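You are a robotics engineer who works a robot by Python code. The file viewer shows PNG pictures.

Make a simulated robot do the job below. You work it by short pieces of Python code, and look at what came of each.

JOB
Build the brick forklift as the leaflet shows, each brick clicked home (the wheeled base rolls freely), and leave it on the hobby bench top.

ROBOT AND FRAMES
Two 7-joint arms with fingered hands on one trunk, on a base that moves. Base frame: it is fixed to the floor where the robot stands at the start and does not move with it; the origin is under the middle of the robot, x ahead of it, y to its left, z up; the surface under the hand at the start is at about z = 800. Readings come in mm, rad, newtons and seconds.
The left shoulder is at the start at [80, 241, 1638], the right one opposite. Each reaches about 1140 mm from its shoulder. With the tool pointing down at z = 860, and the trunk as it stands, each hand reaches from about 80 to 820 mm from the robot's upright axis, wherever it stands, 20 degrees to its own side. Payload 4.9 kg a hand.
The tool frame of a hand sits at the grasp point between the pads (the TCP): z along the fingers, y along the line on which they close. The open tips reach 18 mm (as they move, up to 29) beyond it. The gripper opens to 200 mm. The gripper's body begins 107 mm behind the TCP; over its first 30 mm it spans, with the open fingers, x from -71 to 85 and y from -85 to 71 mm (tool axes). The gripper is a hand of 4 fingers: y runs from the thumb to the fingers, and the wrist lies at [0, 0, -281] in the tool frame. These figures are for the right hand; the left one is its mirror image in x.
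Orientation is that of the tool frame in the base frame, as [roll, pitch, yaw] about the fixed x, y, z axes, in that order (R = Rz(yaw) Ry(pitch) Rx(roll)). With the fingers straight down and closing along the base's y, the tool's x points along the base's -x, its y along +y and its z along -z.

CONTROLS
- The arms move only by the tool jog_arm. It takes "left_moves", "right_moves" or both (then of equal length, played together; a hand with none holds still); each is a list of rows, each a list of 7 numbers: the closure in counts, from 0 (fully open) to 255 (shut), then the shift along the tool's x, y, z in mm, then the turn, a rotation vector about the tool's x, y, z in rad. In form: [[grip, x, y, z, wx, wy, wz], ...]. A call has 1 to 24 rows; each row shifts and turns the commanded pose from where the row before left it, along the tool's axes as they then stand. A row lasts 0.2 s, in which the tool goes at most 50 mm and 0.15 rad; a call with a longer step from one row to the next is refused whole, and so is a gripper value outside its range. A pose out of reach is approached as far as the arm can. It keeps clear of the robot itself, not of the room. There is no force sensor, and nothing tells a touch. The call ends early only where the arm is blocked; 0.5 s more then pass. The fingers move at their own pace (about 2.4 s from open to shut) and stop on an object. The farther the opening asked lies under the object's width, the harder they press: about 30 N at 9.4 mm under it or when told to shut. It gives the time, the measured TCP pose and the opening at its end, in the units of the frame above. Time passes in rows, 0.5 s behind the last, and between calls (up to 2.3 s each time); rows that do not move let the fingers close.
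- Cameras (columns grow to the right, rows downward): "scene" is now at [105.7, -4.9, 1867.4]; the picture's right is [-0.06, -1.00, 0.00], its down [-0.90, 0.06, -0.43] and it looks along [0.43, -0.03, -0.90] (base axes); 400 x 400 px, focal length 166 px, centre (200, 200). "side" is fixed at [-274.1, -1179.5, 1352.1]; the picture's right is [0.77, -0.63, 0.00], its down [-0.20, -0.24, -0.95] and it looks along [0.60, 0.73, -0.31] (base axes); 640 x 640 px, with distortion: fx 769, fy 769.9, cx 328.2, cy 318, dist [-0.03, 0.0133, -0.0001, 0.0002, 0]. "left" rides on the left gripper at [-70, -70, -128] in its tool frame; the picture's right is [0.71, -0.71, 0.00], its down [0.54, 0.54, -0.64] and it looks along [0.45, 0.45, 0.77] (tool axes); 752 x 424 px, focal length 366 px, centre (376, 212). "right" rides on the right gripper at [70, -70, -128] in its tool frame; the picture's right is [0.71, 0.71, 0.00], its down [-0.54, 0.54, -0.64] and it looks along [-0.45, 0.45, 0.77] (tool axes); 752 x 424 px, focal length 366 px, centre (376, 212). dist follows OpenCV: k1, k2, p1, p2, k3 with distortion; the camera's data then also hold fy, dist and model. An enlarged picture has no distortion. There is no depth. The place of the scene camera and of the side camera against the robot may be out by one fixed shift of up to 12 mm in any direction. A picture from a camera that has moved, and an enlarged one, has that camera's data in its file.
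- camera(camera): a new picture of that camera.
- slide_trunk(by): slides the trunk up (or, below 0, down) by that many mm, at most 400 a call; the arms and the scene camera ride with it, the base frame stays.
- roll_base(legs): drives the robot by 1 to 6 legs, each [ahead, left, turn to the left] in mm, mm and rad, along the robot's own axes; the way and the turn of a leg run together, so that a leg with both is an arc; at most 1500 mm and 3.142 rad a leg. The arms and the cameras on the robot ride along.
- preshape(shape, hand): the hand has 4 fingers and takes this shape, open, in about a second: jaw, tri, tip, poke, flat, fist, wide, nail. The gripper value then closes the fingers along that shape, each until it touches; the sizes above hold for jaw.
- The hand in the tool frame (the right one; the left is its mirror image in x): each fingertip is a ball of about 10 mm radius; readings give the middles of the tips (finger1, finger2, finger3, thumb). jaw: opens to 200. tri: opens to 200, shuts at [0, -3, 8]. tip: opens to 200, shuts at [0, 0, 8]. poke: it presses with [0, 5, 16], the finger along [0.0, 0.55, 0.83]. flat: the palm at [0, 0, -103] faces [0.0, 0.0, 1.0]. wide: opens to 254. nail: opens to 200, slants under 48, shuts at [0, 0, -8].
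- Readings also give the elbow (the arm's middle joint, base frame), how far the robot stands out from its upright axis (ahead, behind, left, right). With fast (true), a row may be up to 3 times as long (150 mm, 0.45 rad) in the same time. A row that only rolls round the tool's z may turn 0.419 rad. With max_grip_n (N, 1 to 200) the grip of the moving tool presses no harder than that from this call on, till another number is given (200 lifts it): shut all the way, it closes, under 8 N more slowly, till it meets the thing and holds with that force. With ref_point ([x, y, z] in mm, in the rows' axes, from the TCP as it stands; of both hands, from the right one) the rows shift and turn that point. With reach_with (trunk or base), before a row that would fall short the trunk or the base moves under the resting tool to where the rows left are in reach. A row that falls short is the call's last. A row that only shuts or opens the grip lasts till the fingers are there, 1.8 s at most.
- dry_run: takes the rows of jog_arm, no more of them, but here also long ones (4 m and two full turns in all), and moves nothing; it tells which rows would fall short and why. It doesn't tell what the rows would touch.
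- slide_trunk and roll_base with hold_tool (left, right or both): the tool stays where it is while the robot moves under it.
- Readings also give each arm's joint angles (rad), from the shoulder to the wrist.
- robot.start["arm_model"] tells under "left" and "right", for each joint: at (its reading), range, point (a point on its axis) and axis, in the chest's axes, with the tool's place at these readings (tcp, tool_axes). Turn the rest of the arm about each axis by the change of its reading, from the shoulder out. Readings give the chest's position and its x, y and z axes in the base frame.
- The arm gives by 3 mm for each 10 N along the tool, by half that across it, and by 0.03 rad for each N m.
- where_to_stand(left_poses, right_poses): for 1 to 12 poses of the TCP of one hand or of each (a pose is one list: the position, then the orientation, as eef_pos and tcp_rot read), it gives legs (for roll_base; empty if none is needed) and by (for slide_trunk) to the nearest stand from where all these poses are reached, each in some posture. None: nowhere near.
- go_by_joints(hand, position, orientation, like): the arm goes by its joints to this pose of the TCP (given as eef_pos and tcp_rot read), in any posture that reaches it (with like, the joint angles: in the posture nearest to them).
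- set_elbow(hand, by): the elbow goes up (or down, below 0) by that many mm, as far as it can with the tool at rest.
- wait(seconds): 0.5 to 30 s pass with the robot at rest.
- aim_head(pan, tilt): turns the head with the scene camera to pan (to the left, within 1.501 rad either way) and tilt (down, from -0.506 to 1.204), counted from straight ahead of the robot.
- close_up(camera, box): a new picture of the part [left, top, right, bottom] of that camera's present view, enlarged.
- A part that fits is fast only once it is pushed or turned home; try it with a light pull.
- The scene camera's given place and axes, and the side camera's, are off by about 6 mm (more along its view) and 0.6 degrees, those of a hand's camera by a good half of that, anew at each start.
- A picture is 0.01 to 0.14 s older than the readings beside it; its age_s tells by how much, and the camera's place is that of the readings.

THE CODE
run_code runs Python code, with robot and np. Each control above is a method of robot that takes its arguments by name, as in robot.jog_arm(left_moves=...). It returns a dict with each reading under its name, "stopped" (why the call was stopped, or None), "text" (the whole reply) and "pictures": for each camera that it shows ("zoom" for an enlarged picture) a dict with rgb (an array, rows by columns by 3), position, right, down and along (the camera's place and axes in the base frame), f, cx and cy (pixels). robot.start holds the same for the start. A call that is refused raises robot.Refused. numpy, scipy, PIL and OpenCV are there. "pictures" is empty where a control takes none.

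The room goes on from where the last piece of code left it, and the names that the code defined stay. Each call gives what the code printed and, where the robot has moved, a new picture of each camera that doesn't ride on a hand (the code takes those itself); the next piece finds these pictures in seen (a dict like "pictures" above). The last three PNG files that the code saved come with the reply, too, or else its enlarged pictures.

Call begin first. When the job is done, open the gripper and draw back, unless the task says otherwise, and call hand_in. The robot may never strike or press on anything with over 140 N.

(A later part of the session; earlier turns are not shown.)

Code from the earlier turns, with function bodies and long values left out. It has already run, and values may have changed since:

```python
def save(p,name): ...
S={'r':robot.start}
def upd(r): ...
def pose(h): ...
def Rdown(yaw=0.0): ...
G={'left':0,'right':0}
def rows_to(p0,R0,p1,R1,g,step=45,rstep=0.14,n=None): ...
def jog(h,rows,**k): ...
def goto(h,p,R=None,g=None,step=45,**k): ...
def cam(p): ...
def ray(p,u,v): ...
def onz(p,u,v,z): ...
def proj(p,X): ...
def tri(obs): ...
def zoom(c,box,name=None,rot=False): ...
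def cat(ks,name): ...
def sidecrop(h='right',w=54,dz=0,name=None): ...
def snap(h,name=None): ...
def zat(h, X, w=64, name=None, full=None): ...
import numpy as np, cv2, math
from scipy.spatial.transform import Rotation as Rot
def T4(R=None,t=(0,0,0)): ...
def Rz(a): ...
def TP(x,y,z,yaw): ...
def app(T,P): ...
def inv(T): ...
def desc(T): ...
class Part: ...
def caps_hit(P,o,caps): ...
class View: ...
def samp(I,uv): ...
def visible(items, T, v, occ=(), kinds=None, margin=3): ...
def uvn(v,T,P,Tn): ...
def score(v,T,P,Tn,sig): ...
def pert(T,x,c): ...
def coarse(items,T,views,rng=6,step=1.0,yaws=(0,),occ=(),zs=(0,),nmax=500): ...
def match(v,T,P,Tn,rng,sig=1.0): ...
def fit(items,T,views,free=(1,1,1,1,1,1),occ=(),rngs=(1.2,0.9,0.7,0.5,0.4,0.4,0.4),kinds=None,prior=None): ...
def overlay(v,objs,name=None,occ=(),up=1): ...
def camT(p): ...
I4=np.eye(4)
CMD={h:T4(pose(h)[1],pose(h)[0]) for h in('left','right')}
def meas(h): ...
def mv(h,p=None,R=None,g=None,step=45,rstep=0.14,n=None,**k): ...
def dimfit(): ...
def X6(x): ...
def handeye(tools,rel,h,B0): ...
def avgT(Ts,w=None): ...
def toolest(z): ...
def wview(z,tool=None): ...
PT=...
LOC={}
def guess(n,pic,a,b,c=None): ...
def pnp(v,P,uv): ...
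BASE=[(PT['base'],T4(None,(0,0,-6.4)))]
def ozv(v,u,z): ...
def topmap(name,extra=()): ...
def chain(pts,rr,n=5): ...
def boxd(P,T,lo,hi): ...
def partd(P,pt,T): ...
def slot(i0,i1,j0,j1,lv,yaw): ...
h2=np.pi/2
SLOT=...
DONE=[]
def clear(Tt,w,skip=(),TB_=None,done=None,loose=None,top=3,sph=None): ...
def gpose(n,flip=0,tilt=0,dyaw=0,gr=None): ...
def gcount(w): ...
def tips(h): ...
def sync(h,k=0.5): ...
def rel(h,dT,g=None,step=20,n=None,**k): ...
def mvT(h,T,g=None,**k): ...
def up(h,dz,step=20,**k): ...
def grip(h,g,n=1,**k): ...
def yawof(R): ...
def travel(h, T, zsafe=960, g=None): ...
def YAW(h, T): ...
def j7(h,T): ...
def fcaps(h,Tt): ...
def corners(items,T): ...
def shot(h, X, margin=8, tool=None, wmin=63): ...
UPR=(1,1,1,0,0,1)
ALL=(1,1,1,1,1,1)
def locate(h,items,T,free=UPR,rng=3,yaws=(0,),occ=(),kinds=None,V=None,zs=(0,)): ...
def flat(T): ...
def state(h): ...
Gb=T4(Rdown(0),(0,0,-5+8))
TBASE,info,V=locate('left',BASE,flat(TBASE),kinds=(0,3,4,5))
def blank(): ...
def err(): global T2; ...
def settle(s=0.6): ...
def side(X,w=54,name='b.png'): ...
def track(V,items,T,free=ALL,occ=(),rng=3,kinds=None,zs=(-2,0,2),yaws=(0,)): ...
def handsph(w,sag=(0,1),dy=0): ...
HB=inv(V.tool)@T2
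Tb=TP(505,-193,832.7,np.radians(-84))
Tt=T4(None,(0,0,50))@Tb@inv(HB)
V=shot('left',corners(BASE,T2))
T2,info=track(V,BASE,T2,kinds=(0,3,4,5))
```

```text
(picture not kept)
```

```python
HB=inv(V.tool)@T2
rel('left',inv(V.tool)@T4(None,(0,0,8))@Tb@inv(HB),step=12); settle()
V=shot('left',corners(BASE,meas('left')@HB)); T2,info=track(V,BASE,V.tool@HB,kinds=(0,3,4,5)); print(desc(T2),info); HB=inv(V.tool)@T2
rel('left',inv(V.tool)@T4(None,(0,0,-0.3))@Tb@inv(HB),step=3); settle()
V=shot('left',corners(BASE,meas('left')@HB)); T2,info=track(V,BASE,V.tool@HB,kinds=(0,3,4,5)); print(desc(T2),info)
grip('left',gcount(74),2); settle(); state('left')
up('left',50,step=15); settle()
TBASE,info,V=locate('left',BASE,flat(T2),kinds=(0,3,4,5)); print(desc(TBASE),info)
overlay(V,[(BASE,TBASE)],'a.png')
```

```text
[ 504.04 -194.27  839.19    0.26   -0.03  -84.08] {'n': 1739, 'inl': 0.94, 'rms': 0.37}
[ 506.95 -192.4   834.35   -0.47    0.22  -84.05] {'n': 1739, 'inl': 0.93, 'rms': 0.37}
left cmd [ 504.85 -190.91  834.88] meas-cmd [-1.15  0.52 -0.53  0.06  0.18  0.16] open 73.4 [[-146.2, -0.2, -13.4], [0.2, 46.0, 8.3], [145.9, 0.1, -12.5], [0.2, -46.8, 9.0]]
[ 507.17 -192.44  832.88    0.      0.    -84.02] {'n': 1717, 'inl': 0.94, 'rms': 0.39}
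at 152 s; pictures: scene, side, a.png
```

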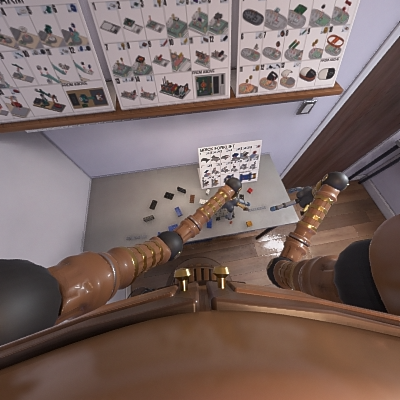

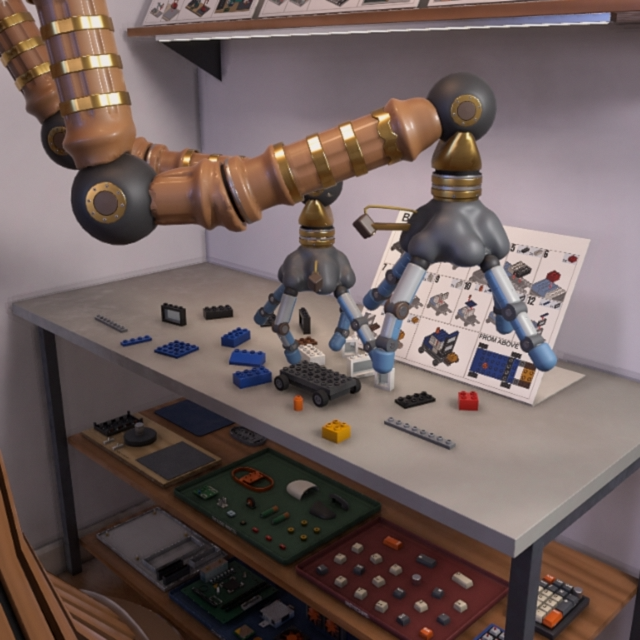

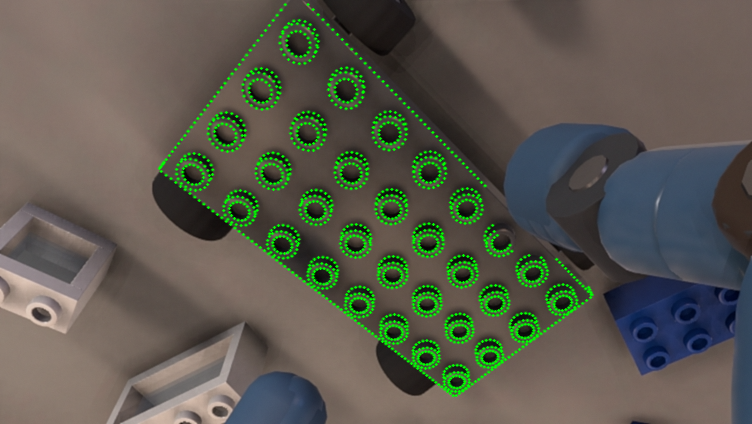

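```python
def best_flip(h,n,**k):
    c=[]
    for f in(0,1):
        Gp,w=gpose(n,f,**k); c.append((abs(j7(h,LOC[n]@Gp)),f))
    return min(c)[1]
CUR={}
def approach(h,n,flip=None,extra=10,hover=30,zsafe=930,**k):
    if flip is None: flip=best_flip(h,n,**k)
    Gp,w=gpose(n,flip,**k); it=[(PT[n],I4)]
    print(n,'flip',flip,'j7',round(j7(h,LOC[n]@Gp),2),'clear',clear(LOC[n]@Gp,w+extra,(n,)))
    travel(h,T4(None,(0,0,hover))@LOC[n]@Gp,zsafe,g=gcount(w+extra)); settle()
    T,info,V=locate(h,it,LOC[n],yaws=(-.03,0,.03),rng=4.5,zs=(-1.5,0,1.5)); print(' seen',desc(T),info)
    if PT[n].kind=='round': T[:3,:3]=LOC[n][:3,:3]
    rel(h,inv(V.tool)@T4(None,(0,0,3))@T@Gp,step=10); settle()
    for k_ in range(3):
        V=shot(h,corners(it,T)); T,info=track(V,it,T,UPR if PT[n].kind!='round' else (1,1,1,0,0,0),rng=2.25,zs=(-1,0,1)); E=inv(V.tool)@T@Gp
        print(' err',desc(E),info)
        if k_>0 and np.abs(E[:3,3]).max()<0.6 or k_==2: break
        rel(h,E,step=2); settle()
    LOC[n]=TP(T[0,3],T[1,3],800,math.atan2(T[1,0],T[0,0])); CUR[h]=dict(n=n,Gp=Gp,w=w,H=inv(V.tool)@T)
    return V
def inhand(h,show=None,rng=3,free=ALL,yaws=(0,),zs=(-1.5,0,1.5)):
    c=CUR[h]; it=[(PT[c['n']],I4)]; V=shot(h,corners(it,meas(h)@c['H']))
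    T,info=track(V,it,V.tool@c['H'],free,rng=rng,yaws=yaws,zs=zs); c['H']=inv(V.tool)@T
    print(' in hand',desc(c['H']@c['Gp']),'world',desc(T),info)
    if show: overlay(V,[(it,T)],show)
    return V,T
V=approach('left','p34',gr=('x',(0,0,10.0)))
grip('left',255,3,max_grip_n=6); settle(); state('left')
V,T=inhand('left','a.png')
```

```text
p34 flip 0 j7 1.29 clear [('table', 3.0), ('k2', 35.8), ('k1', 38.9)]
 seen [661.04 181.76 799.77   0.     0.    67.89] {'n': 747, 'inl': 0.9, 'rms': 0.35}
 err [ 0.67 -0.51  3.16  0.29  0.11  0.13] {'n': 766, 'inl': 0.92, 'rms': 0.38}
 err [ 0.9  -0.06  1.61 -0.08 -0.27  0.17] {'n': 773, 'inl': 0.92, 'rms': 0.37}
 err [ 0.49  0.24  1.69 -0.14  0.48  0.11] {'n': 778, 'inl': 0.9, 'rms': 0.37}
left cmd [660.49 182.83 814.76] meas-cmd [-0.09  0.31 -3.84 -0.03 -0.26 -0.25] open 58.5 [[-132.6, 0.3, -2.7], [-0.7, 37.9, 7.3], [131.8, -0.4, -2.9], [0.2, -35.2, 6.5]]
 in hand [ 0.08  1.31  1.   -0.18  0.34  0.17] world [661.17 184.06 800.49  -0.04   0.04  67.85] {'n': 672, 'inl': 0.9, 'rms': 0.39}
at 162 s; pictures: scene, side, a.png
```

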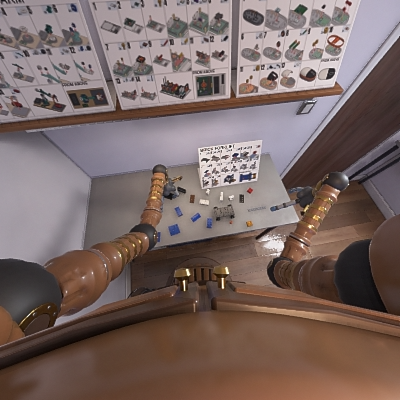

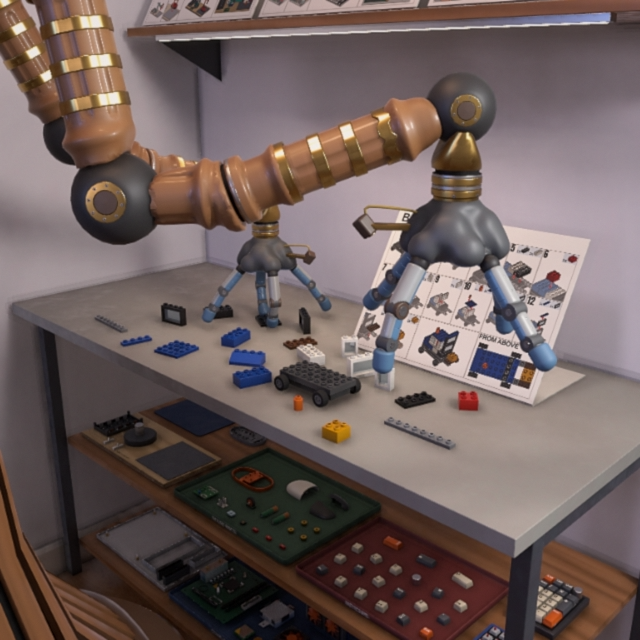

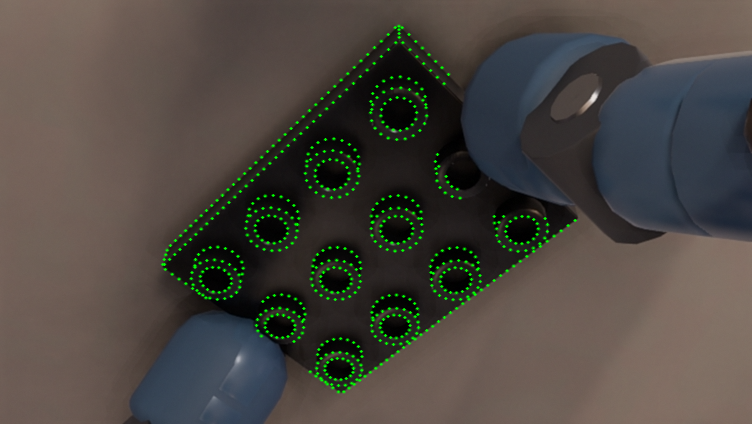

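```python
up('left',8,step=2); settle(); state('left'); V,T=inhand('left')
up('left',20,step=5); settle(); state('left'); V,T=inhand('left','a.png')
side(T[:3,3]);
```

```text
left cmd [660.49 182.83 822.76] meas-cmd [ 0.03 -0.17 -2.54  0.09 -0.21 -0.31] open 50.9 [[-118.9, 0.4, 4.5], [-0.3, 30.4, 6.3], [118.4, 0.4, 5.0], [0.3, -28.8, 4.8]]
 in hand [ 0.49 -0.09  7.78 -0.27  0.36  0.29] world [659.32 182.53 800.53   0.06   0.08  67.77] {'n': 552, 'inl': 0.89, 'rms': 0.35}
left cmd [660.49 182.83 842.76] meas-cmd [ 0.41 -1.61 -1.04  0.09 -0.21 -0.31] open 50.5 [[-116.0, 0.1, 6.2], [0.0, 29.5, 5.9], [116.4, -0.2, 6.0], [0.2, -29.4, 6.3]]
 in hand [ 0.4  -1.24  8.04 -0.77  0.51  0.27] world [658.46 181.3  819.1    0.25  -0.43  67.74] {'n': 552, 'inl': 0.87, 'rms': 0.37}
at 166 s; pictures: scene, side, a.png, b.png
```

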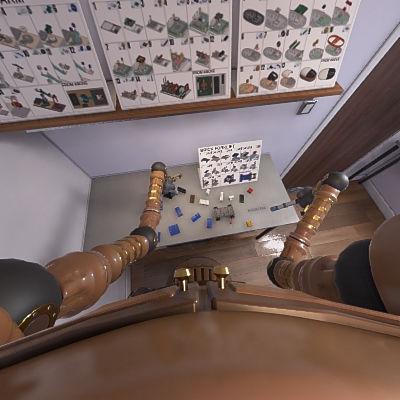

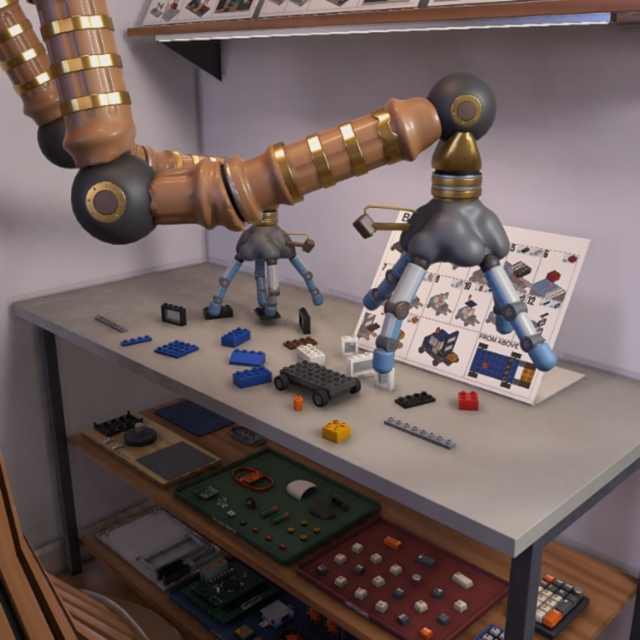

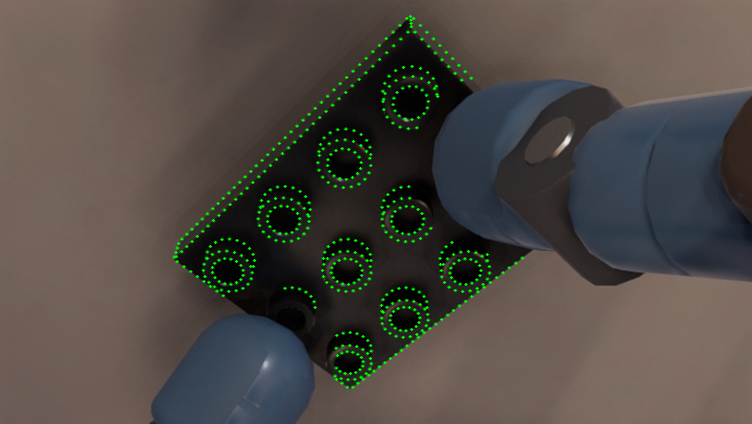

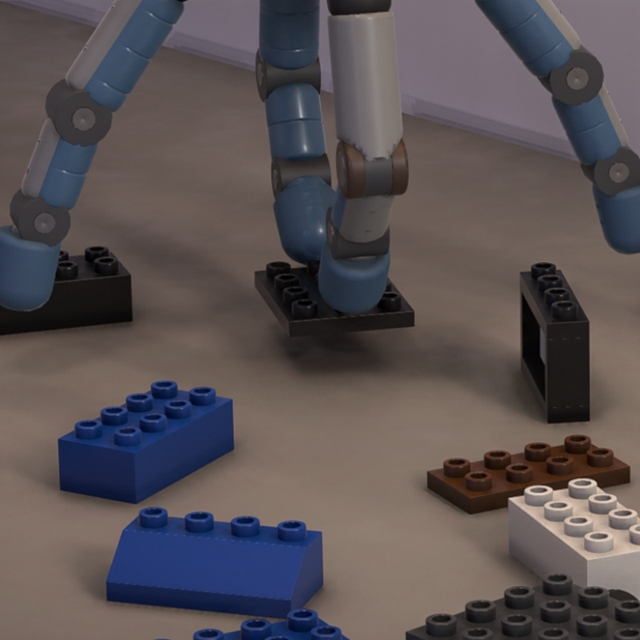

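```python
up('left',-12,step=4)
g=255
rows=[[g,0,12,0,0,0,0],[g,0,-24,0,0,0,0],[g,0,12,0,0,0,0],[g,12,0,0,0,0,0],[g,-24,0,0,0,0,0],[g,12,0,0,0,0,0],[g,0,0,0,0,0,.1],[g,0,0,0,0,0,-.1],[g,0,0,-25,0,0,0],[g,0,0,25,0,0,0]]
for k in range(2):
    jog('left',rows); settle(); state('left'); V,T=inhand('left')
settle(3); state('left'); V,T=inhand('left')
blank()
```

```text
left cmd [660.49 182.83 830.76] meas-cmd [-0.08 -0.98 -1.84 -0.03  0.02 -0.31] open 50.5 [[-116.0, 0.1, 6.2], [0.0, 29.5, 5.9], [116.4, -0.2, 6.0], [0.2, -29.4, 6.3]]
 in hand [ 0.36 -1.33  8.   -0.8   0.52  0.29] world [658.98 181.49 806.96   0.52  -0.51  67.77] {'n': 550, 'inl': 0.88, 'rms': 0.36}
left cmd [660.49 182.83 830.76] meas-cmd [-1.29 -0.49 -1.54 -0.2   0.02 -0.42] open 50.5 [[-116.0, 0.1, 6.2], [0.0, 29.5, 5.9], [116.4, -0.2, 6.0], [0.2, -29.4, 6.3]]
 in hand [ 0.34 -1.33  8.03 -0.8   0.54  0.27] world [659.77 181.16 807.23   0.46  -0.74  67.81] {'n': 551, 'inl': 0.87, 'rms': 0.36}
left cmd [660.49 182.83 830.76] meas-cmd [-1.1  -0.56 -1.54 -0.2   0.02 -0.42] open 50.5 [[-116.0, 0.1, 6.2], [0.0, 29.5, 5.9], [116.4, -0.2, 6.0], [0.2, -29.4, 6.3]]
 in hand [ 0.34 -1.34  8.03 -0.81  0.54  0.28] world [659.62 181.16 807.23   0.46  -0.75  67.81] {'n': 551, 'inl': 0.88, 'rms': 0.35}
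at 176 s; pictures: scene, side, a.png
```

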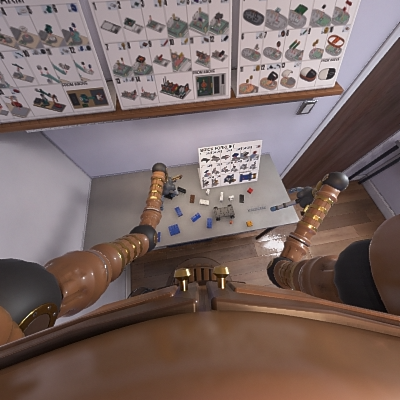

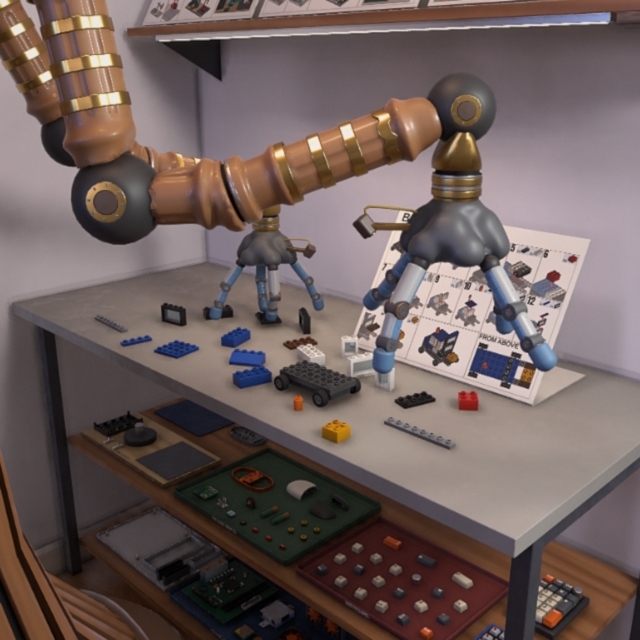

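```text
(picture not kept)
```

```python
def asm(skip=()): return BASE+[(PT[n],SLOT[n]) for n in DONE if n not in skip]
VK=(0,3,4,5)
def look(h,show=None,rng=2.25,vfree=UPR,pfree=ALL,big=30,up_=1,vr=None):
    global TBASE
    c=CUR[h]; n=c['n']; it=[(PT[n],I4)]; Tm=meas(h)
    V=shot(h,corners(it,Tm@c['H']),margin=4); tool=V.tool
    if PT[n].kind=='round' and pfree==ALL: pfree=(1,1,1,1,1,0)
    T,i1=track(V,it,tool@c['H'],pfree,rng=rng,zs=(-1,0,1)); c['H']=inv(tool)@T
    V2=shot(h,np.vstack([corners(BASE,TBASE),corners(it,TBASE@c['slot'])]),margin=0,tool=tool)
    Tb,i2=track(V2,asm(),flat(TBASE),vfree,occ=[(PT[n],T)],rng=vr or max(rng,3),zs=(-1.5,0,1.5),kinds=VK)
    TBASE=Tb; c['tool']=tool; c['T']=T
    E=inv(Tb@c['slot'])@T; Ev=T4(Tb[:3,:3].T@T[:3,:3]@c['slot'][:3,:3].T,app(inv(Tb),T[:3,3])-c['slot'][:3,3]); c['E']=Ev
    print(' off',desc(Ev),'| hand',desc(c['H']@c['Gp']),'| veh',desc(Tb)[[0,1,2,5] if vfree==UPR else slice(None)],i1['inl'],i2['inl'],i2['n'])
    if show: overlay(V2,[(it,T),(asm(),Tb)],show,up=up_)
    return Ev
def aim(h,dz,step=6,gain=1.0,rot=True,off=(0,0)):
    c=CUR[h]; Tt=TBASE@T4(None,(off[0],off[1],dz))@c['slot']; 
    if not rot: Tt[:3,:3]=c['T'][:3,:3]
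    dT=inv(c['tool'])@Tt@inv(c['H'])
    if gain!=1: dT=T4(Rot.from_rotvec(Rot.from_matrix(dT[:3,:3]).as_rotvec()*gain).as_matrix(),dT[:3,3]*gain)
    rel(h,dT,step=step); settle()
def carry(h,k=None,hover=30,zsafe=930,ks=(0,2)):
    c=CUR[h]; n=c['n']
    if k is None: k=min((abs(j7(h,TBASE@SLOT[n]@TP(0,0,0,k_*h2)@inv(c['H']))),k_) for k_ in ks)[1]
    c['slot']=SLOT[n]@TP(0,0,0,k*h2); Tt=flat(TBASE)@c['slot']@inv(c['H'])
    t=tips(h); w=t[1,1]-t[3,1]-20
    print(n,'k',k,'j7',round(j7(h,Tt),2),'clear',clear(Tt,w,(n,),top=4))
    travel(h,T4(None,(0,0,hover))@Tt,zsafe); settle()
def line_up(h,dz=6.5,tol=0.25,nmax=5,show=None,rot=True):
    E=look(h,rng=3.75)
    for k in range(nmax):
        aim(h,dz,gain=1.0 if k<2 else 0.7,rot=rot and (k<2 or np.abs(desc(E)[3:]).max()>0.3)); E=look(h,show=show); d=desc(E)
        if np.abs(d[:2]).max()<tol and abs(d[2]-dz)<1.0 and abs(d[5])<0.35: break
    return E
up('left',30,step=10)
carry('left'); E=line_up('left',7,show='a.png')
side(TBASE[:3,3]);
```

```text
p34 k 0 j7 0.86 clear [('base', 3.6), ('wheel', 11.2), ('slope', 23.4), ('table', 42.7)]
 off [ 1.14  0.2  31.44 -0.09  0.19  0.13] | hand [ 0.19 -1.32  7.95 -0.77  0.57  0.28] | veh [ 506.86 -193.35  832.59  -83.99] 0.89 0.93 964
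 off [ 0.66  0.4   7.34  0.22 -0.16  0.14] | hand [ 0.19 -1.31  7.96 -0.75  0.63  0.27] | veh [ 506.11 -192.44  833.19  -83.99] 0.88 0.92 889
 off [ 0.12 -0.71  6.56 -0.18 -0.03 -0.29] | hand [ 0.2  -1.32  7.97 -0.76  0.6   0.29] | veh [ 506.54 -191.65  833.37  -84.02] 0.87 0.92 906
 off [ 0.2   0.29  6.77 -0.18 -0.   -0.28] | hand [ 0.2  -1.31  7.98 -0.77  0.61  0.29] | veh [ 506.95 -192.51  833.08  -84.07] 0.88 0.92 893
 off [-0.48  0.47  6.88 -0.19 -0.05 -0.28] | hand [ 0.21 -1.31  7.99 -0.78  0.61  0.28] | veh [ 506.67 -192.18  832.68  -84.07] 0.87 0.93 885
 off [-0.5   0.48  6.87 -0.18 -0.05 -0.29] | hand [ 0.22 -1.3   8.01 -0.79  0.6   0.3 ] | veh [ 506.66 -192.19  832.68  -84.08] 0.87 0.92 885
at 188 s; pictures: scene, side, a.png, b.png
```

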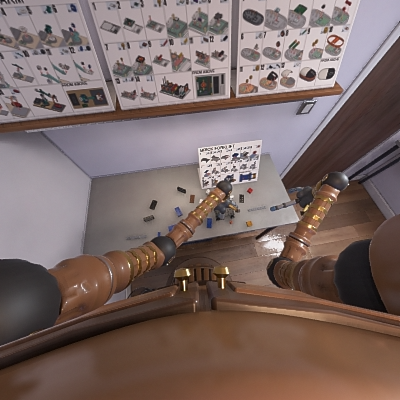

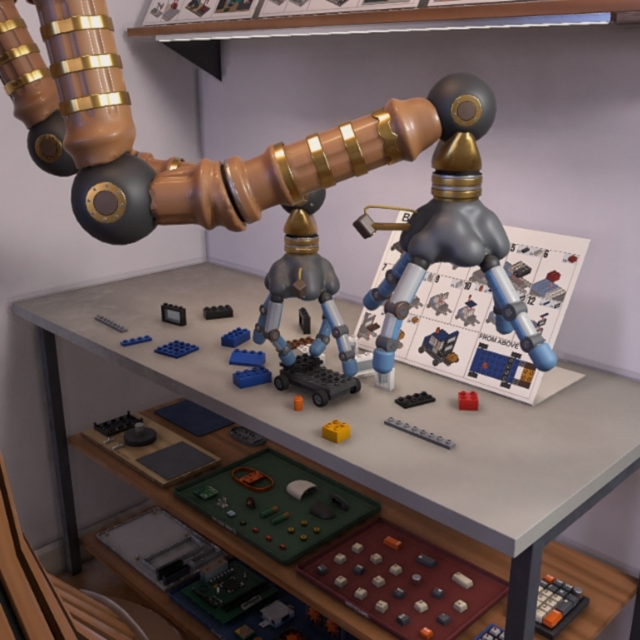

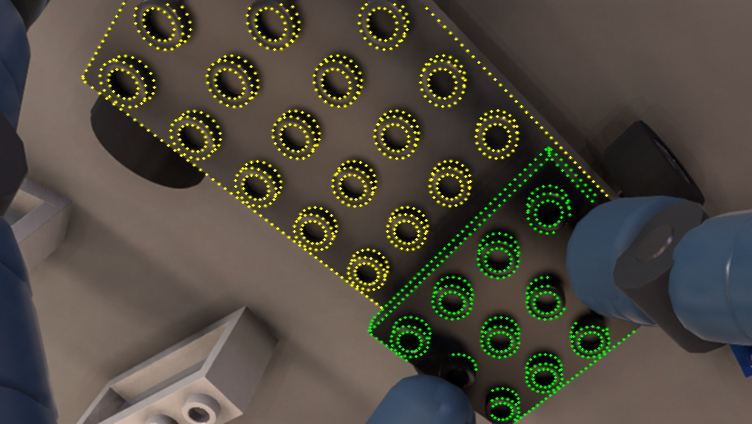

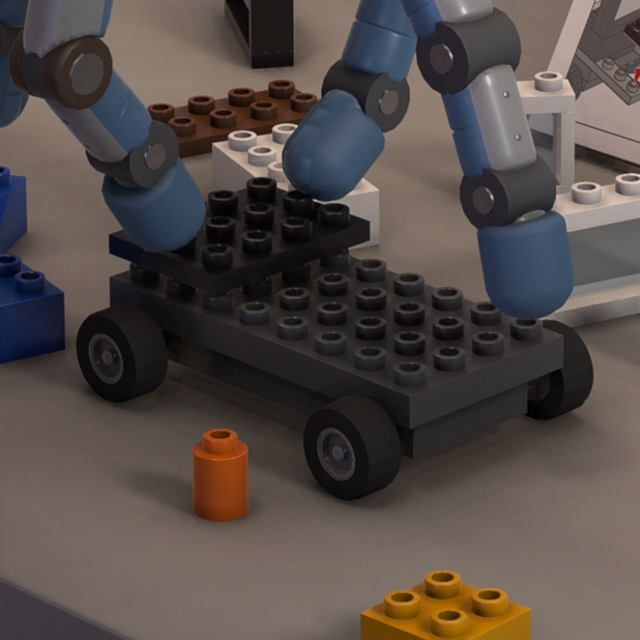

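```python
def dn(h,d,xy=(0,0)):
    c=CUR[h]; v=TBASE[:3,:3]@np.array([xy[0],xy[1],-d]); rel(h,T4(None,c['tool'][:3,:3].T@v),step=1.5); settle()
dn('left',1.5,(0.2,-0.2)); E=look('left')
for k in range(3):
    dn('left',1.3); E=look('left',show='a.png')
state('left'); side(TBASE[:3,3]+[0,30,0]);
```

```text
off [-0.17 -0.16  5.38 -0.25 -0.07 -0.28] | hand [ 0.21 -1.31  8.   -0.77  0.61  0.28] | veh [ 506.37 -193.08  832.48  -84.06] 0.86 0.91 902
 off [-0.25 -0.12  4.62 -0.21  0.02 -0.26] | hand [ 0.21 -1.31  8.   -0.8   0.61  0.28] | veh [ 505.91 -192.39  832.26  -84.05] 0.88 0.92 902
 off [-0.16  0.08  3.55 -0.14  0.07 -0.04] | hand [ 0.   -1.39  8.06 -0.83  0.68 -0.16] | veh [ 506.4  -192.48  832.04  -83.9 ] 0.87 0.92 903
 off [-0.16  0.06  3.36 -0.07  0.08 -0.03] | hand [-0.02 -1.5   7.69 -0.92  0.76 -0.16] | veh [ 506.17 -193.65  832.23  -83.84] 0.86 0.92 903
left cmd [ 503.56 -152.88  859.42] meas-cmd [-0.91 -0.27 -0.57  0.   -0.3   0.14] open 50.6 [[-116.0, 0.1, 6.2], [0.0, 29.5, 5.9], [116.4, -0.2, 6.0], [0.2, -29.4, 6.3]]
at 192 s; pictures: scene, side, a.png, b.png
```

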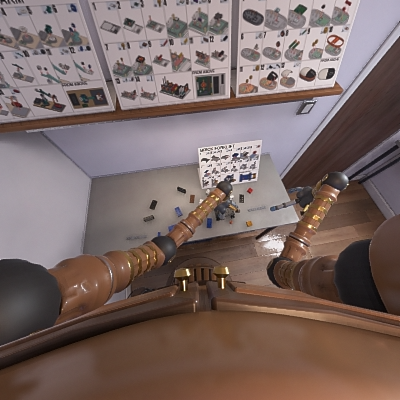

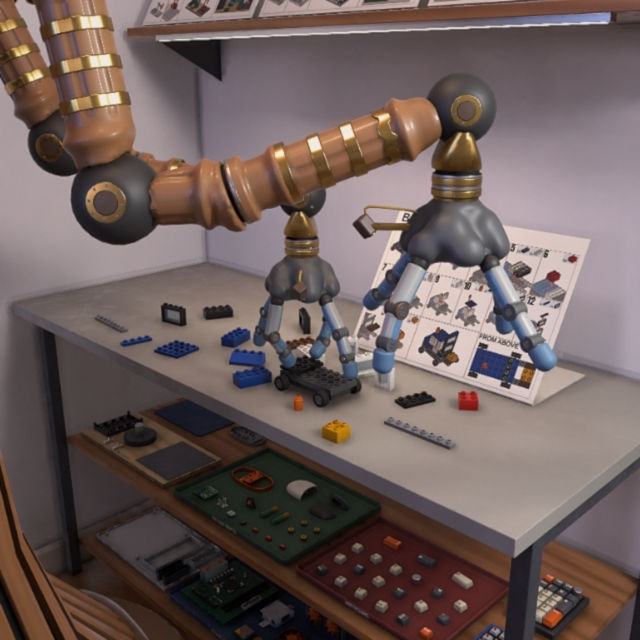

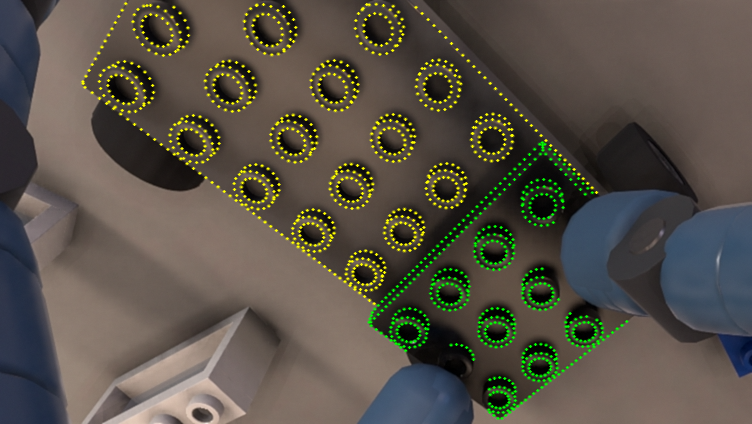

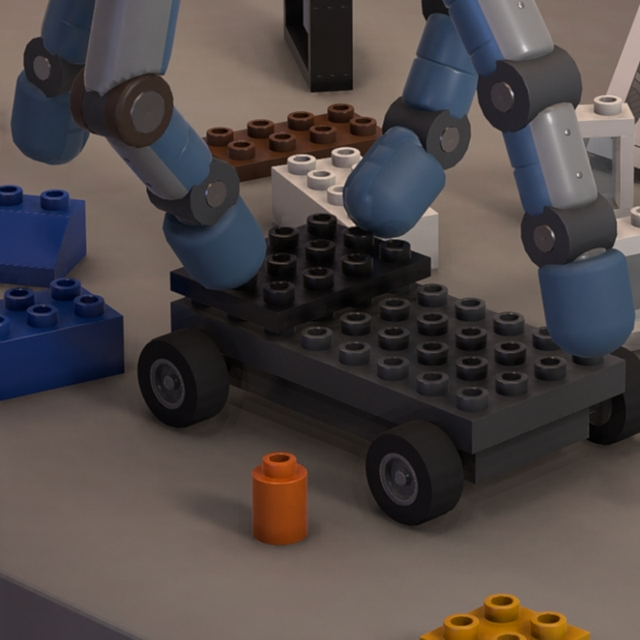

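```python
for k in range(6):
    dn('left',2.0); E=look('left',show='a.png'); state('left')
    if E[2,3]<0.5: break
side(TBASE[:3,3]+[0,30,0]);
```

```text
off [-0.17  0.09  3.22 -0.05  0.09 -0.04] | hand [-0.01 -1.36  7.58 -0.88  0.79 -0.15] | veh [ 506.22 -194.07  832.24  -83.84] 0.89 0.92 903
left cmd [ 503.56 -152.87  857.42] meas-cmd [-1.32 -0.44 -2.36 -0.06 -0.3   0.14] open 50.9 [[-116.0, 0.1, 6.2], [-0.2, 30.3, 5.5], [116.4, -0.2, 6.0], [0.2, -29.4, 6.3]]
 off [-0.15  0.09  3.08  0.16  0.08 -0.  ] | hand [-0.03 -1.81  7.27 -1.18  0.82 -0.19] | veh [ 507.69 -193.72  832.63  -83.87] 0.89 0.92 900
left cmd [ 503.56 -152.86  855.42] meas-cmd [-1.32  2.14 -4.61  0.   -0.3   0.14] open 51.6 [[-116.0, 0.1, 6.2], [-0.2, 30.3, 5.5], [116.4, -0.2, 6.0], [0.1, -29.6, 5.8]]
 off [-0.16  0.1   3.    0.29  0.1   0.01] | hand [-0.03 -2.11  7.08 -1.39  0.85 -0.19] | veh [ 507.   -194.91  832.77  -83.77] 0.88 0.92 897
left cmd [ 503.56 -152.85  853.42] meas-cmd [-2.24  1.11 -6.48  0.12 -0.3   0.03] open 52.0 [[-116.0, 0.1, 6.2], [-0.2, 30.3, 5.5], [116.4, -0.2, 6.0], [0.1, -29.6, 5.8]]
 off [-0.15  0.07  2.98  0.38  0.12  0.01] | hand [-0.05 -2.36  6.84 -1.58  0.89 -0.2 ] | veh [ 507.38 -194.93  832.75  -83.77] 0.88 0.93 896
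left cmd [ 503.56 -152.84  851.42] meas-cmd [-2.16  1.99 -8.3   0.23 -0.3   0.03] open 52.6 [[-116.0, 0.1, 6.2], [-0.2, 30.3, 5.5], [116.4, -0.2, 6.0], [0.1, -29.6, 5.8]]
 off [-0.19  0.13  2.67  0.78  0.07  0.  ] | hand [-0.03 -2.83  6.69 -2.02  0.94 -0.2 ] | veh [ 507.27 -196.04  832.47  -83.81] 0.87 0.93 887
left cmd [ 503.56 -152.83  849.42] meas-cmd [-2.83  2.29 -9.9   0.23 -0.41  0.03] open 53.5 [[-116.0, 0.1, 6.2], [-0.3, 29.4, 4.9], [116.4, -0.2, 6.0], [-0.1, -31.2, 6.2]]
 off [-0.18  0.2   1.93  1.66 -0.04  0.02] | hand [-0.04 -3.29  6.42 -2.71  0.95 -0.22] | veh [ 506.79 -196.06  832.52  -83.8 ] 0.88 0.93 883
left cmd [ 503.57 -152.81  847.42] meas-cmd [ -3.65   1.38 -10.08   0.    -0.53   0.03] open 54.0 [[-116.0, 0.1, 6.2], [-0.3, 29.4, 4.9], [116.4, -0.2, 6.0], [-0.1, -31.2, 6.2]]
at 199 s; pictures: scene, side, a.png, b.png
```

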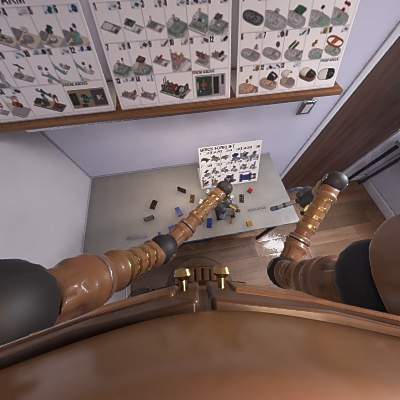

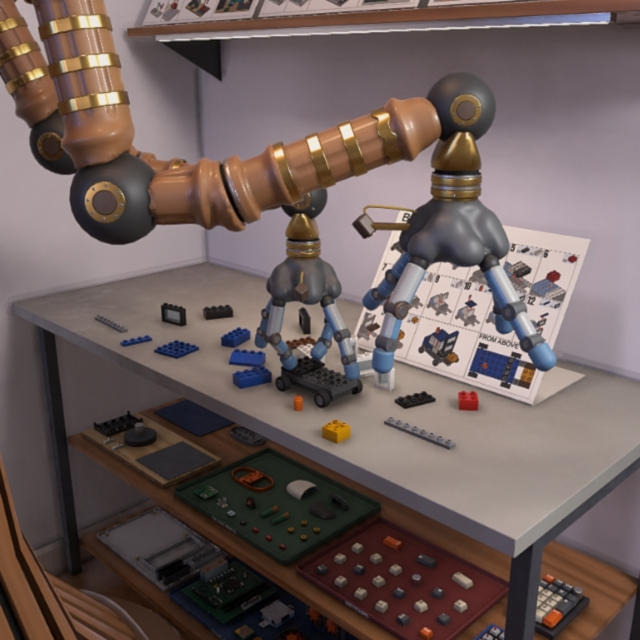

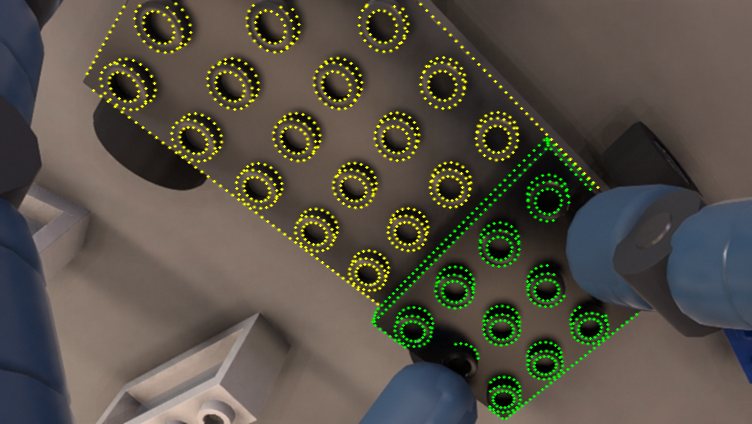

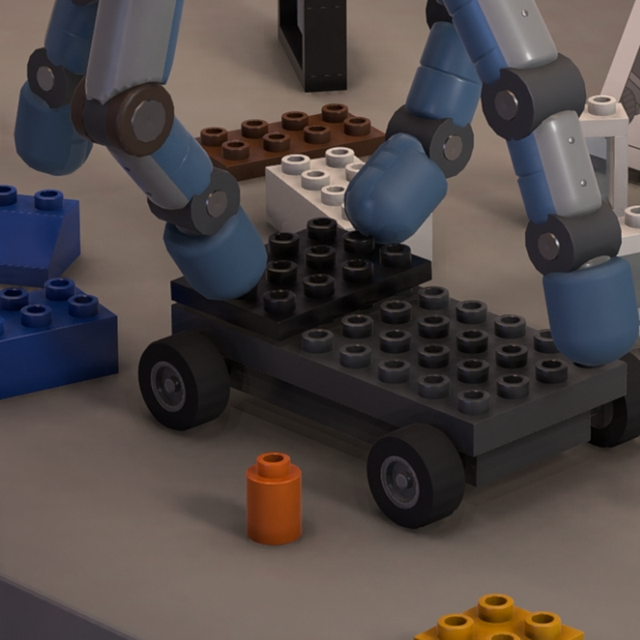

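```python
for k in range(4):
    dn('left',2.0); E=look('left',show='a.png'); state('left')
    if E[2,3]<0.3: break
side(TBASE[:3,3]+[0,30,0]);
```

```text
off [-0.15  0.2   1.09  2.3   0.15  0.03] | hand [-0.12 -3.95  6.14 -3.34  1.12 -0.22] | veh [ 507.57 -195.96  833.54  -83.83] 0.89 0.93 881
left cmd [ 503.57 -152.79  845.42] meas-cmd [ -2.91   2.53 -12.5    0.    -0.53   0.03] open 54.1 [[-116.0, 0.1, 6.2], [-0.3, 29.4, 4.9], [116.4, -0.2, 6.0], [-0.1, -31.2, 6.2]]
 off [-0.19  0.23  0.99  2.25  0.21  0.08] | hand [-0.1  -3.74  6.1  -3.29  1.21 -0.23] | veh [ 507.47 -196.66  833.31  -83.86] 0.9 0.93 882
left cmd [ 503.57 -152.77  843.42] meas-cmd [ -3.89   2.   -13.89   0.    -0.53   0.03] open 54.8 [[-116.0, 0.1, 6.2], [-0.3, 29.4, 4.9], [116.4, -0.2, 6.0], [-0.1, -31.2, 6.2]]
 off [-0.18  0.27  0.55  1.76  0.05 -0.02] | hand [-0.12 -3.46  5.94 -2.97  1.22 -0.17] | veh [ 506.64 -197.46  833.04  -83.9 ] 0.88 0.92 886
left cmd [ 503.57 -152.75  841.42] meas-cmd [ -4.51   1.81 -15.48   0.23  -0.75   0.15] open 55.1 [[-116.0, 0.1, 6.2], [-0.3, 29.4, 4.9], [116.4, -0.2, 6.0], [-0.3, -31.5, 5.2]]
 off [-0.16  0.18  0.46  1.31  0.17 -0.01] | hand [-0.14 -3.2   5.84 -2.67  1.24 -0.14] | veh [ 507.29 -198.96  833.22  -83.93] 0.9 0.92 889
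left cmd [ 503.57 -152.73  839.42] meas-cmd [ -6.25   1.69 -17.26   0.4   -0.64   0.09] open 55.2 [[-116.0, 0.1, 6.2], [-0.3, 29.4, 4.9], [116.4, -0.2, 6.0], [-0.3, -31.5, 5.2]]
at 204 s; pictures: scene, side, a.png, b.png
```

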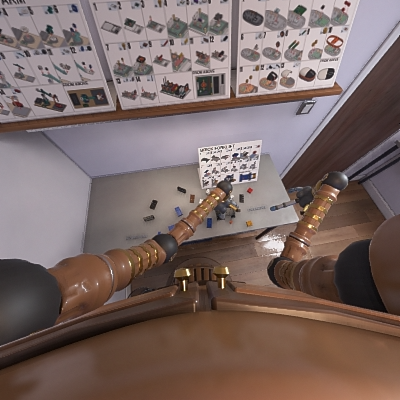

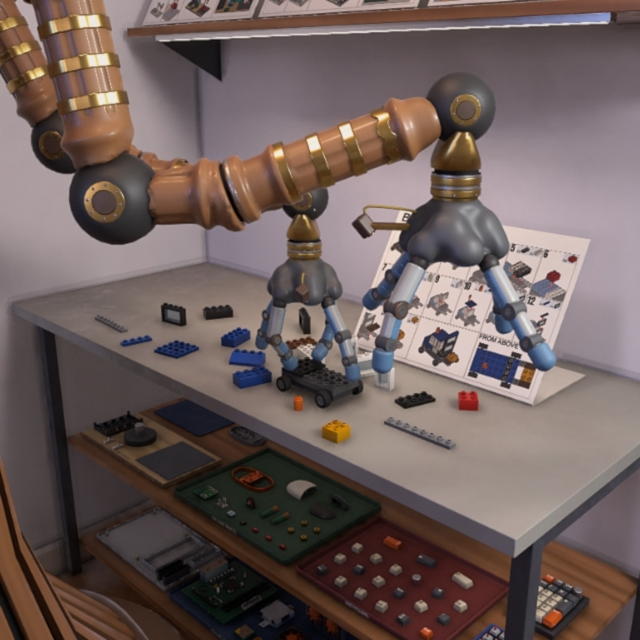

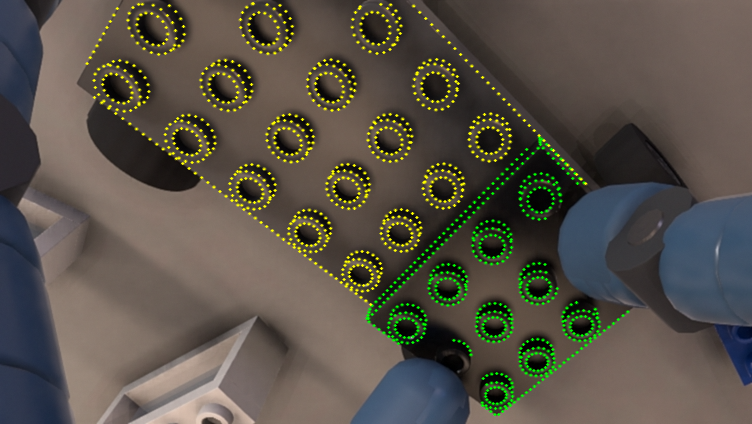

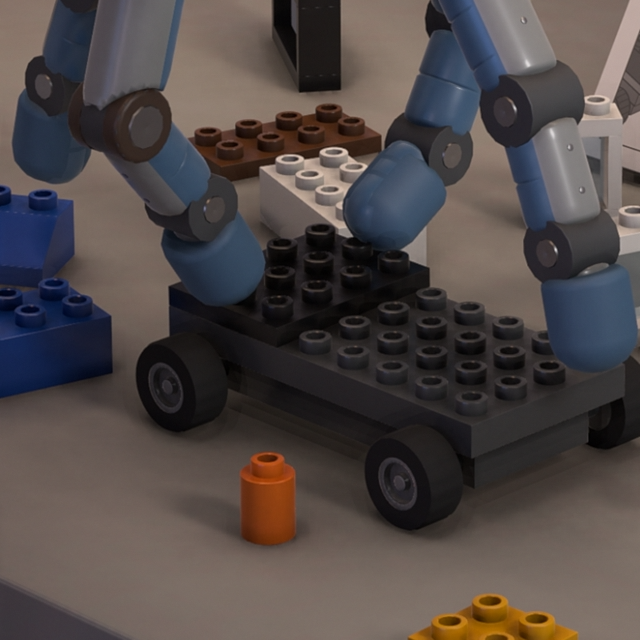

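```python
for k in range(2):
    dn('left',2.0); E=look('left'); 
    if E[2,3]<0.15 and abs(desc(E)[3])<0.4: break
state('left')
def defl(h): return float((meas(h)[:3,3]-CMD[h][:3,3])[2])
up('left',defl('left')-2,step=3); settle(); E=look('left'); state('left')
grip('left',gcount(72),2); settle(); up('left',25,step=8); settle()
def check(h,n,show=None,k=0,vfree=UPR,T=None,skip=()):
    # pose of a placed part against the rest of the vehicle
    global TBASE
    sl=SLOT[n]@TP(0,0,0,k*h2); it=[(PT[n],I4)]; T0=flat(TBASE)@sl if T is None else T
    V2=shot(h,np.vstack([corners(BASE,TBASE),corners(it,T0)]),margin=0); tool=V2.tool; rest=asm((n,)+tuple(skip))
    Tb,i2=track(V2,rest,flat(TBASE),vfree,occ=[(PT[n],T0)],rng=6,zs=(-1.5,0,1.5),kinds=VK); TBASE=Tb
    T0=Tb@sl if T is None else T
    V=shot(h,corners(it,T0),margin=4,tool=tool)
    T,i1=track(V,it,T0,ALL if PT[n].kind!='round' else (1,1,1,1,1,0),occ=[(p,Tb@L) for p,L in rest],rng=1.5,zs=(0,1,2,3,4),kinds=(0,1,3,4,5))
    Ev=T4(Tb[:3,:3].T@T[:3,:3]@sl[:3,:3].T,app(inv(Tb),T[:3,3])-sl[:3,3])
    print(' check',n,desc(Ev),'| veh',desc(Tb)[[0,1,2,5]],i1['inl'],i2['inl'],i2['n'])
    if show: overlay(V2,[(it,T),(rest,Tb)],show)
    return Ev
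E=check('left','p34','a.png'); side(TBASE[:3,3]+[0,30,0]);
```

```text
off [-0.16  0.16  0.21  0.68  0.13 -0.02] | hand [-0.15 -2.93  5.73 -2.32  1.27 -0.13] | veh [ 507.71 -198.31  832.55  -83.87] 0.9 0.92 893
 off [-0.15  0.14 -0.25 -0.06  0.09 -0.03] | hand [-0.18 -2.68  5.54 -1.82  1.34 -0.12] | veh [ 506.85 -197.86  832.58  -83.87] 0.9 0.92 895
left cmd [ 503.6  -152.68  835.42] meas-cmd [ -4.99   1.46 -19.27   0.86  -0.81   0.04] open 56.7 [[-116.0, 0.1, 6.2], [-1.0, 29.7, 4.1], [116.4, -0.2, 6.0], [-0.3, -31.5, 5.2]]
 off [-0.15  0.15 -0.19 -0.04  0.12 -0.06] | hand [-0.1  -1.45  6.92 -0.94  0.85 -0.02] | veh [ 506.74 -193.92  833.3   -83.94] 0.91 0.92 908
left cmd [ 503.6  -152.68  852.7 ] meas-cmd [-0.85  0.85 -4.01  0.   -0.24  0.09] open 51.9 [[-116.0, 0.1, 6.2], [-1.0, 29.7, 4.3], [116.4, -0.2, 6.0], [0.3, -29.2, 5.3]]
 check p34 [-0.14  0.08 -0.09 -0.19  0.15  0.01] | veh [ 506.69 -193.54  833.43  -83.96] 0.9 0.93 873
at 212 s; pictures: scene, side, a.png, b.png
```

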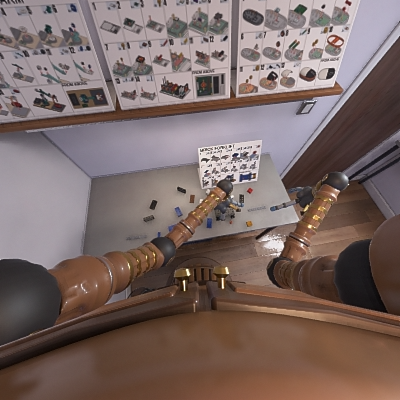

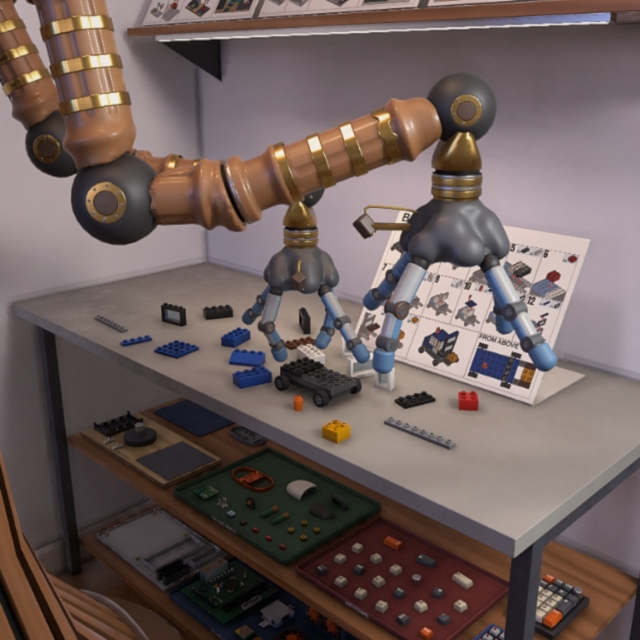

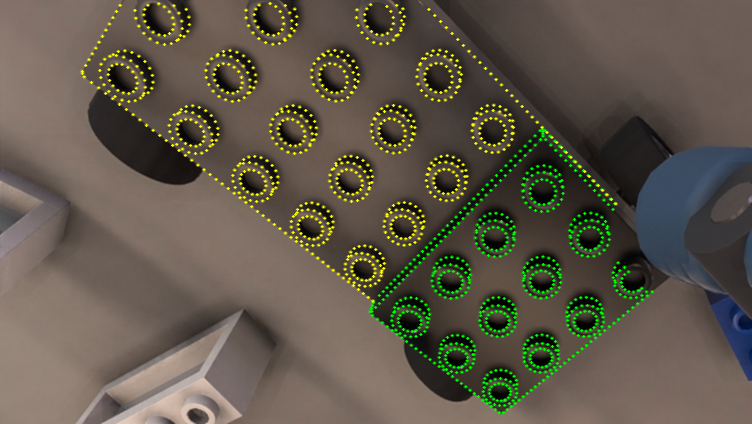

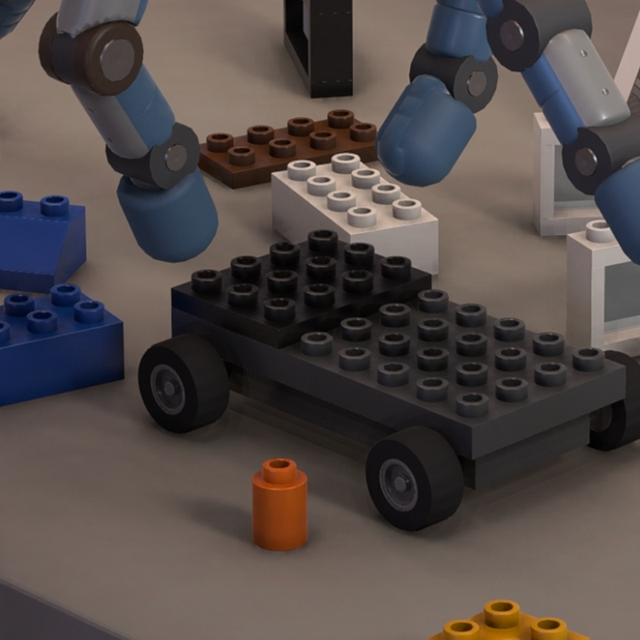

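```python
DONE.append('p34')
PARK={'left':T4(Rdown(-h2),(480,330,1000)),'right':T4(Rdown(-h2),(450,-580,1000))}
def park(h): travel(h,PARK[h],zsafe=950)
park('left')
SHAPE={'left':'tip','right':'tip'}
def shape(h,s):
    if SHAPE[h]!=s: upd(robot.preshape(shape=s,hand=h)); SHAPE[h]=s; G[h]=0
def fingerchain(t):
    t=np.array(t,float); r_=np.hypot(t[0],t[1]); u=np.array([t[0],t[1],0])/max(r_,1e-6); ez=np.array([0,0,1.])
    if r_>105: return chain([t,u*57-107*ez],[12,14])
    w=2*(r_-10); return chain([t,u*(r_+18)+(t[2]-21)*ez,u*(r_+40-0.1*(w-32))-49*ez,u*57-107*ez],[10,13,13,14])
def tipsph(ts):
    P=[];R=[];K=[]
    for t in ts: a,b=fingerchain(t);P+=a;R+=b;K+=[int(np.hypot(t[0],t[1])>105)]*len(a)
    for x,y in[(0,0),(40,0),(-40,0),(0,40),(0,-40)]: P.append((x,y,-135));R.append(35);K.append(2)
    return np.array(P,float),np.array(R,float),np.array(K)
def jawsph(wx,wy): return tipsph([(wx/2+10,0,8),(0,wy/2+10,8),(-wx/2-10,0,8),(0,-wy/2-10,8)])
def fcaps(h,Tt):
    P,R,K=tipsph(tips(h)); R=np.maximum(R,12.5)+1.0; m=K<2
    return [(c,r_) for c,r_ in zip(app(Tt,P[m]),R[m])]
def approach(h,n,flip=None,extra=10,hover=30,zsafe=930,wopen=None,**k):
    if flip is None: flip=best_flip(h,n,**k)
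    Gp,w=gpose(n,flip,**k); it=[(PT[n],I4)]; wo=wopen or w+extra
    cl=clear(LOC[n]@Gp,wo,(n,),sph=jawsph(wo,wo) if SHAPE[h]=='jaw' else None)
    print(n,'flip',flip,'j7',round(j7(h,LOC[n]@Gp),2),'clear',cl); assert cl[0][1]>1.5
    travel(h,T4(None,(0,0,hover))@LOC[n]@Gp,zsafe,g=gcount(wo)); settle()
    T,info,V=locate(h,it,LOC[n],free=UPR if PT[n].kind!='round' else (1,1,1,0,0,0),yaws=(-.03,0,.03) if PT[n].kind!='round' else (0,),rng=4.5,zs=(-1.5,0,1.5)); print(' seen',desc(T),info); assert info['inl']>0.7
    rel(h,inv(V.tool)@T4(None,(0,0,3))@T@Gp,step=10); settle()
    for k_ in range(3):
        V=shot(h,corners(it,T)); T,info=track(V,it,T,UPR if PT[n].kind!='round' else (1,1,1,0,0,0),rng=2.25,zs=(-1,0,1)); E=inv(V.tool)@T@Gp
        if k_>0 and np.abs(E[:3,3]).max()<0.6 or k_==2: break
        rel(h,E,step=2); settle()
    print(' err',desc(E),info)
    LOC[n]=TP(T[0,3],T[1,3],800,math.atan2(T[1,0],T[0,0])); CUR[h]=dict(n=n,Gp=Gp,w=w,H=inv(V.tool)@T)
    return V
shape('right','jaw')
V=approach('right','p24',gr=('x',(0,0,14.0)))
state('right')
grip('right',255,3,max_grip_n=6); settle(); state('right')
V,T=inhand('right','a.png'); side(T[:3,3]);
```

```text
p24 flip 0 j7 0.01 clear [('wa', -11.8), ('red', 25.7), ('g1', 38.4)]
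Traceback (most recent call last):
  File "code40", line 38, in <module>
    V=approach('right','p24',gr=('x',(0,0,14.0)))
  File "code40", line 26, in approach
    print(n,'flip',flip,'j7',round(j7(h,LOC[n]@Gp),2),'clear',cl); assert cl[0][1]>1.5
                                                                          ^^^^^^^^^^^^
AssertionError
at 217 s; pictures: scene, side
```

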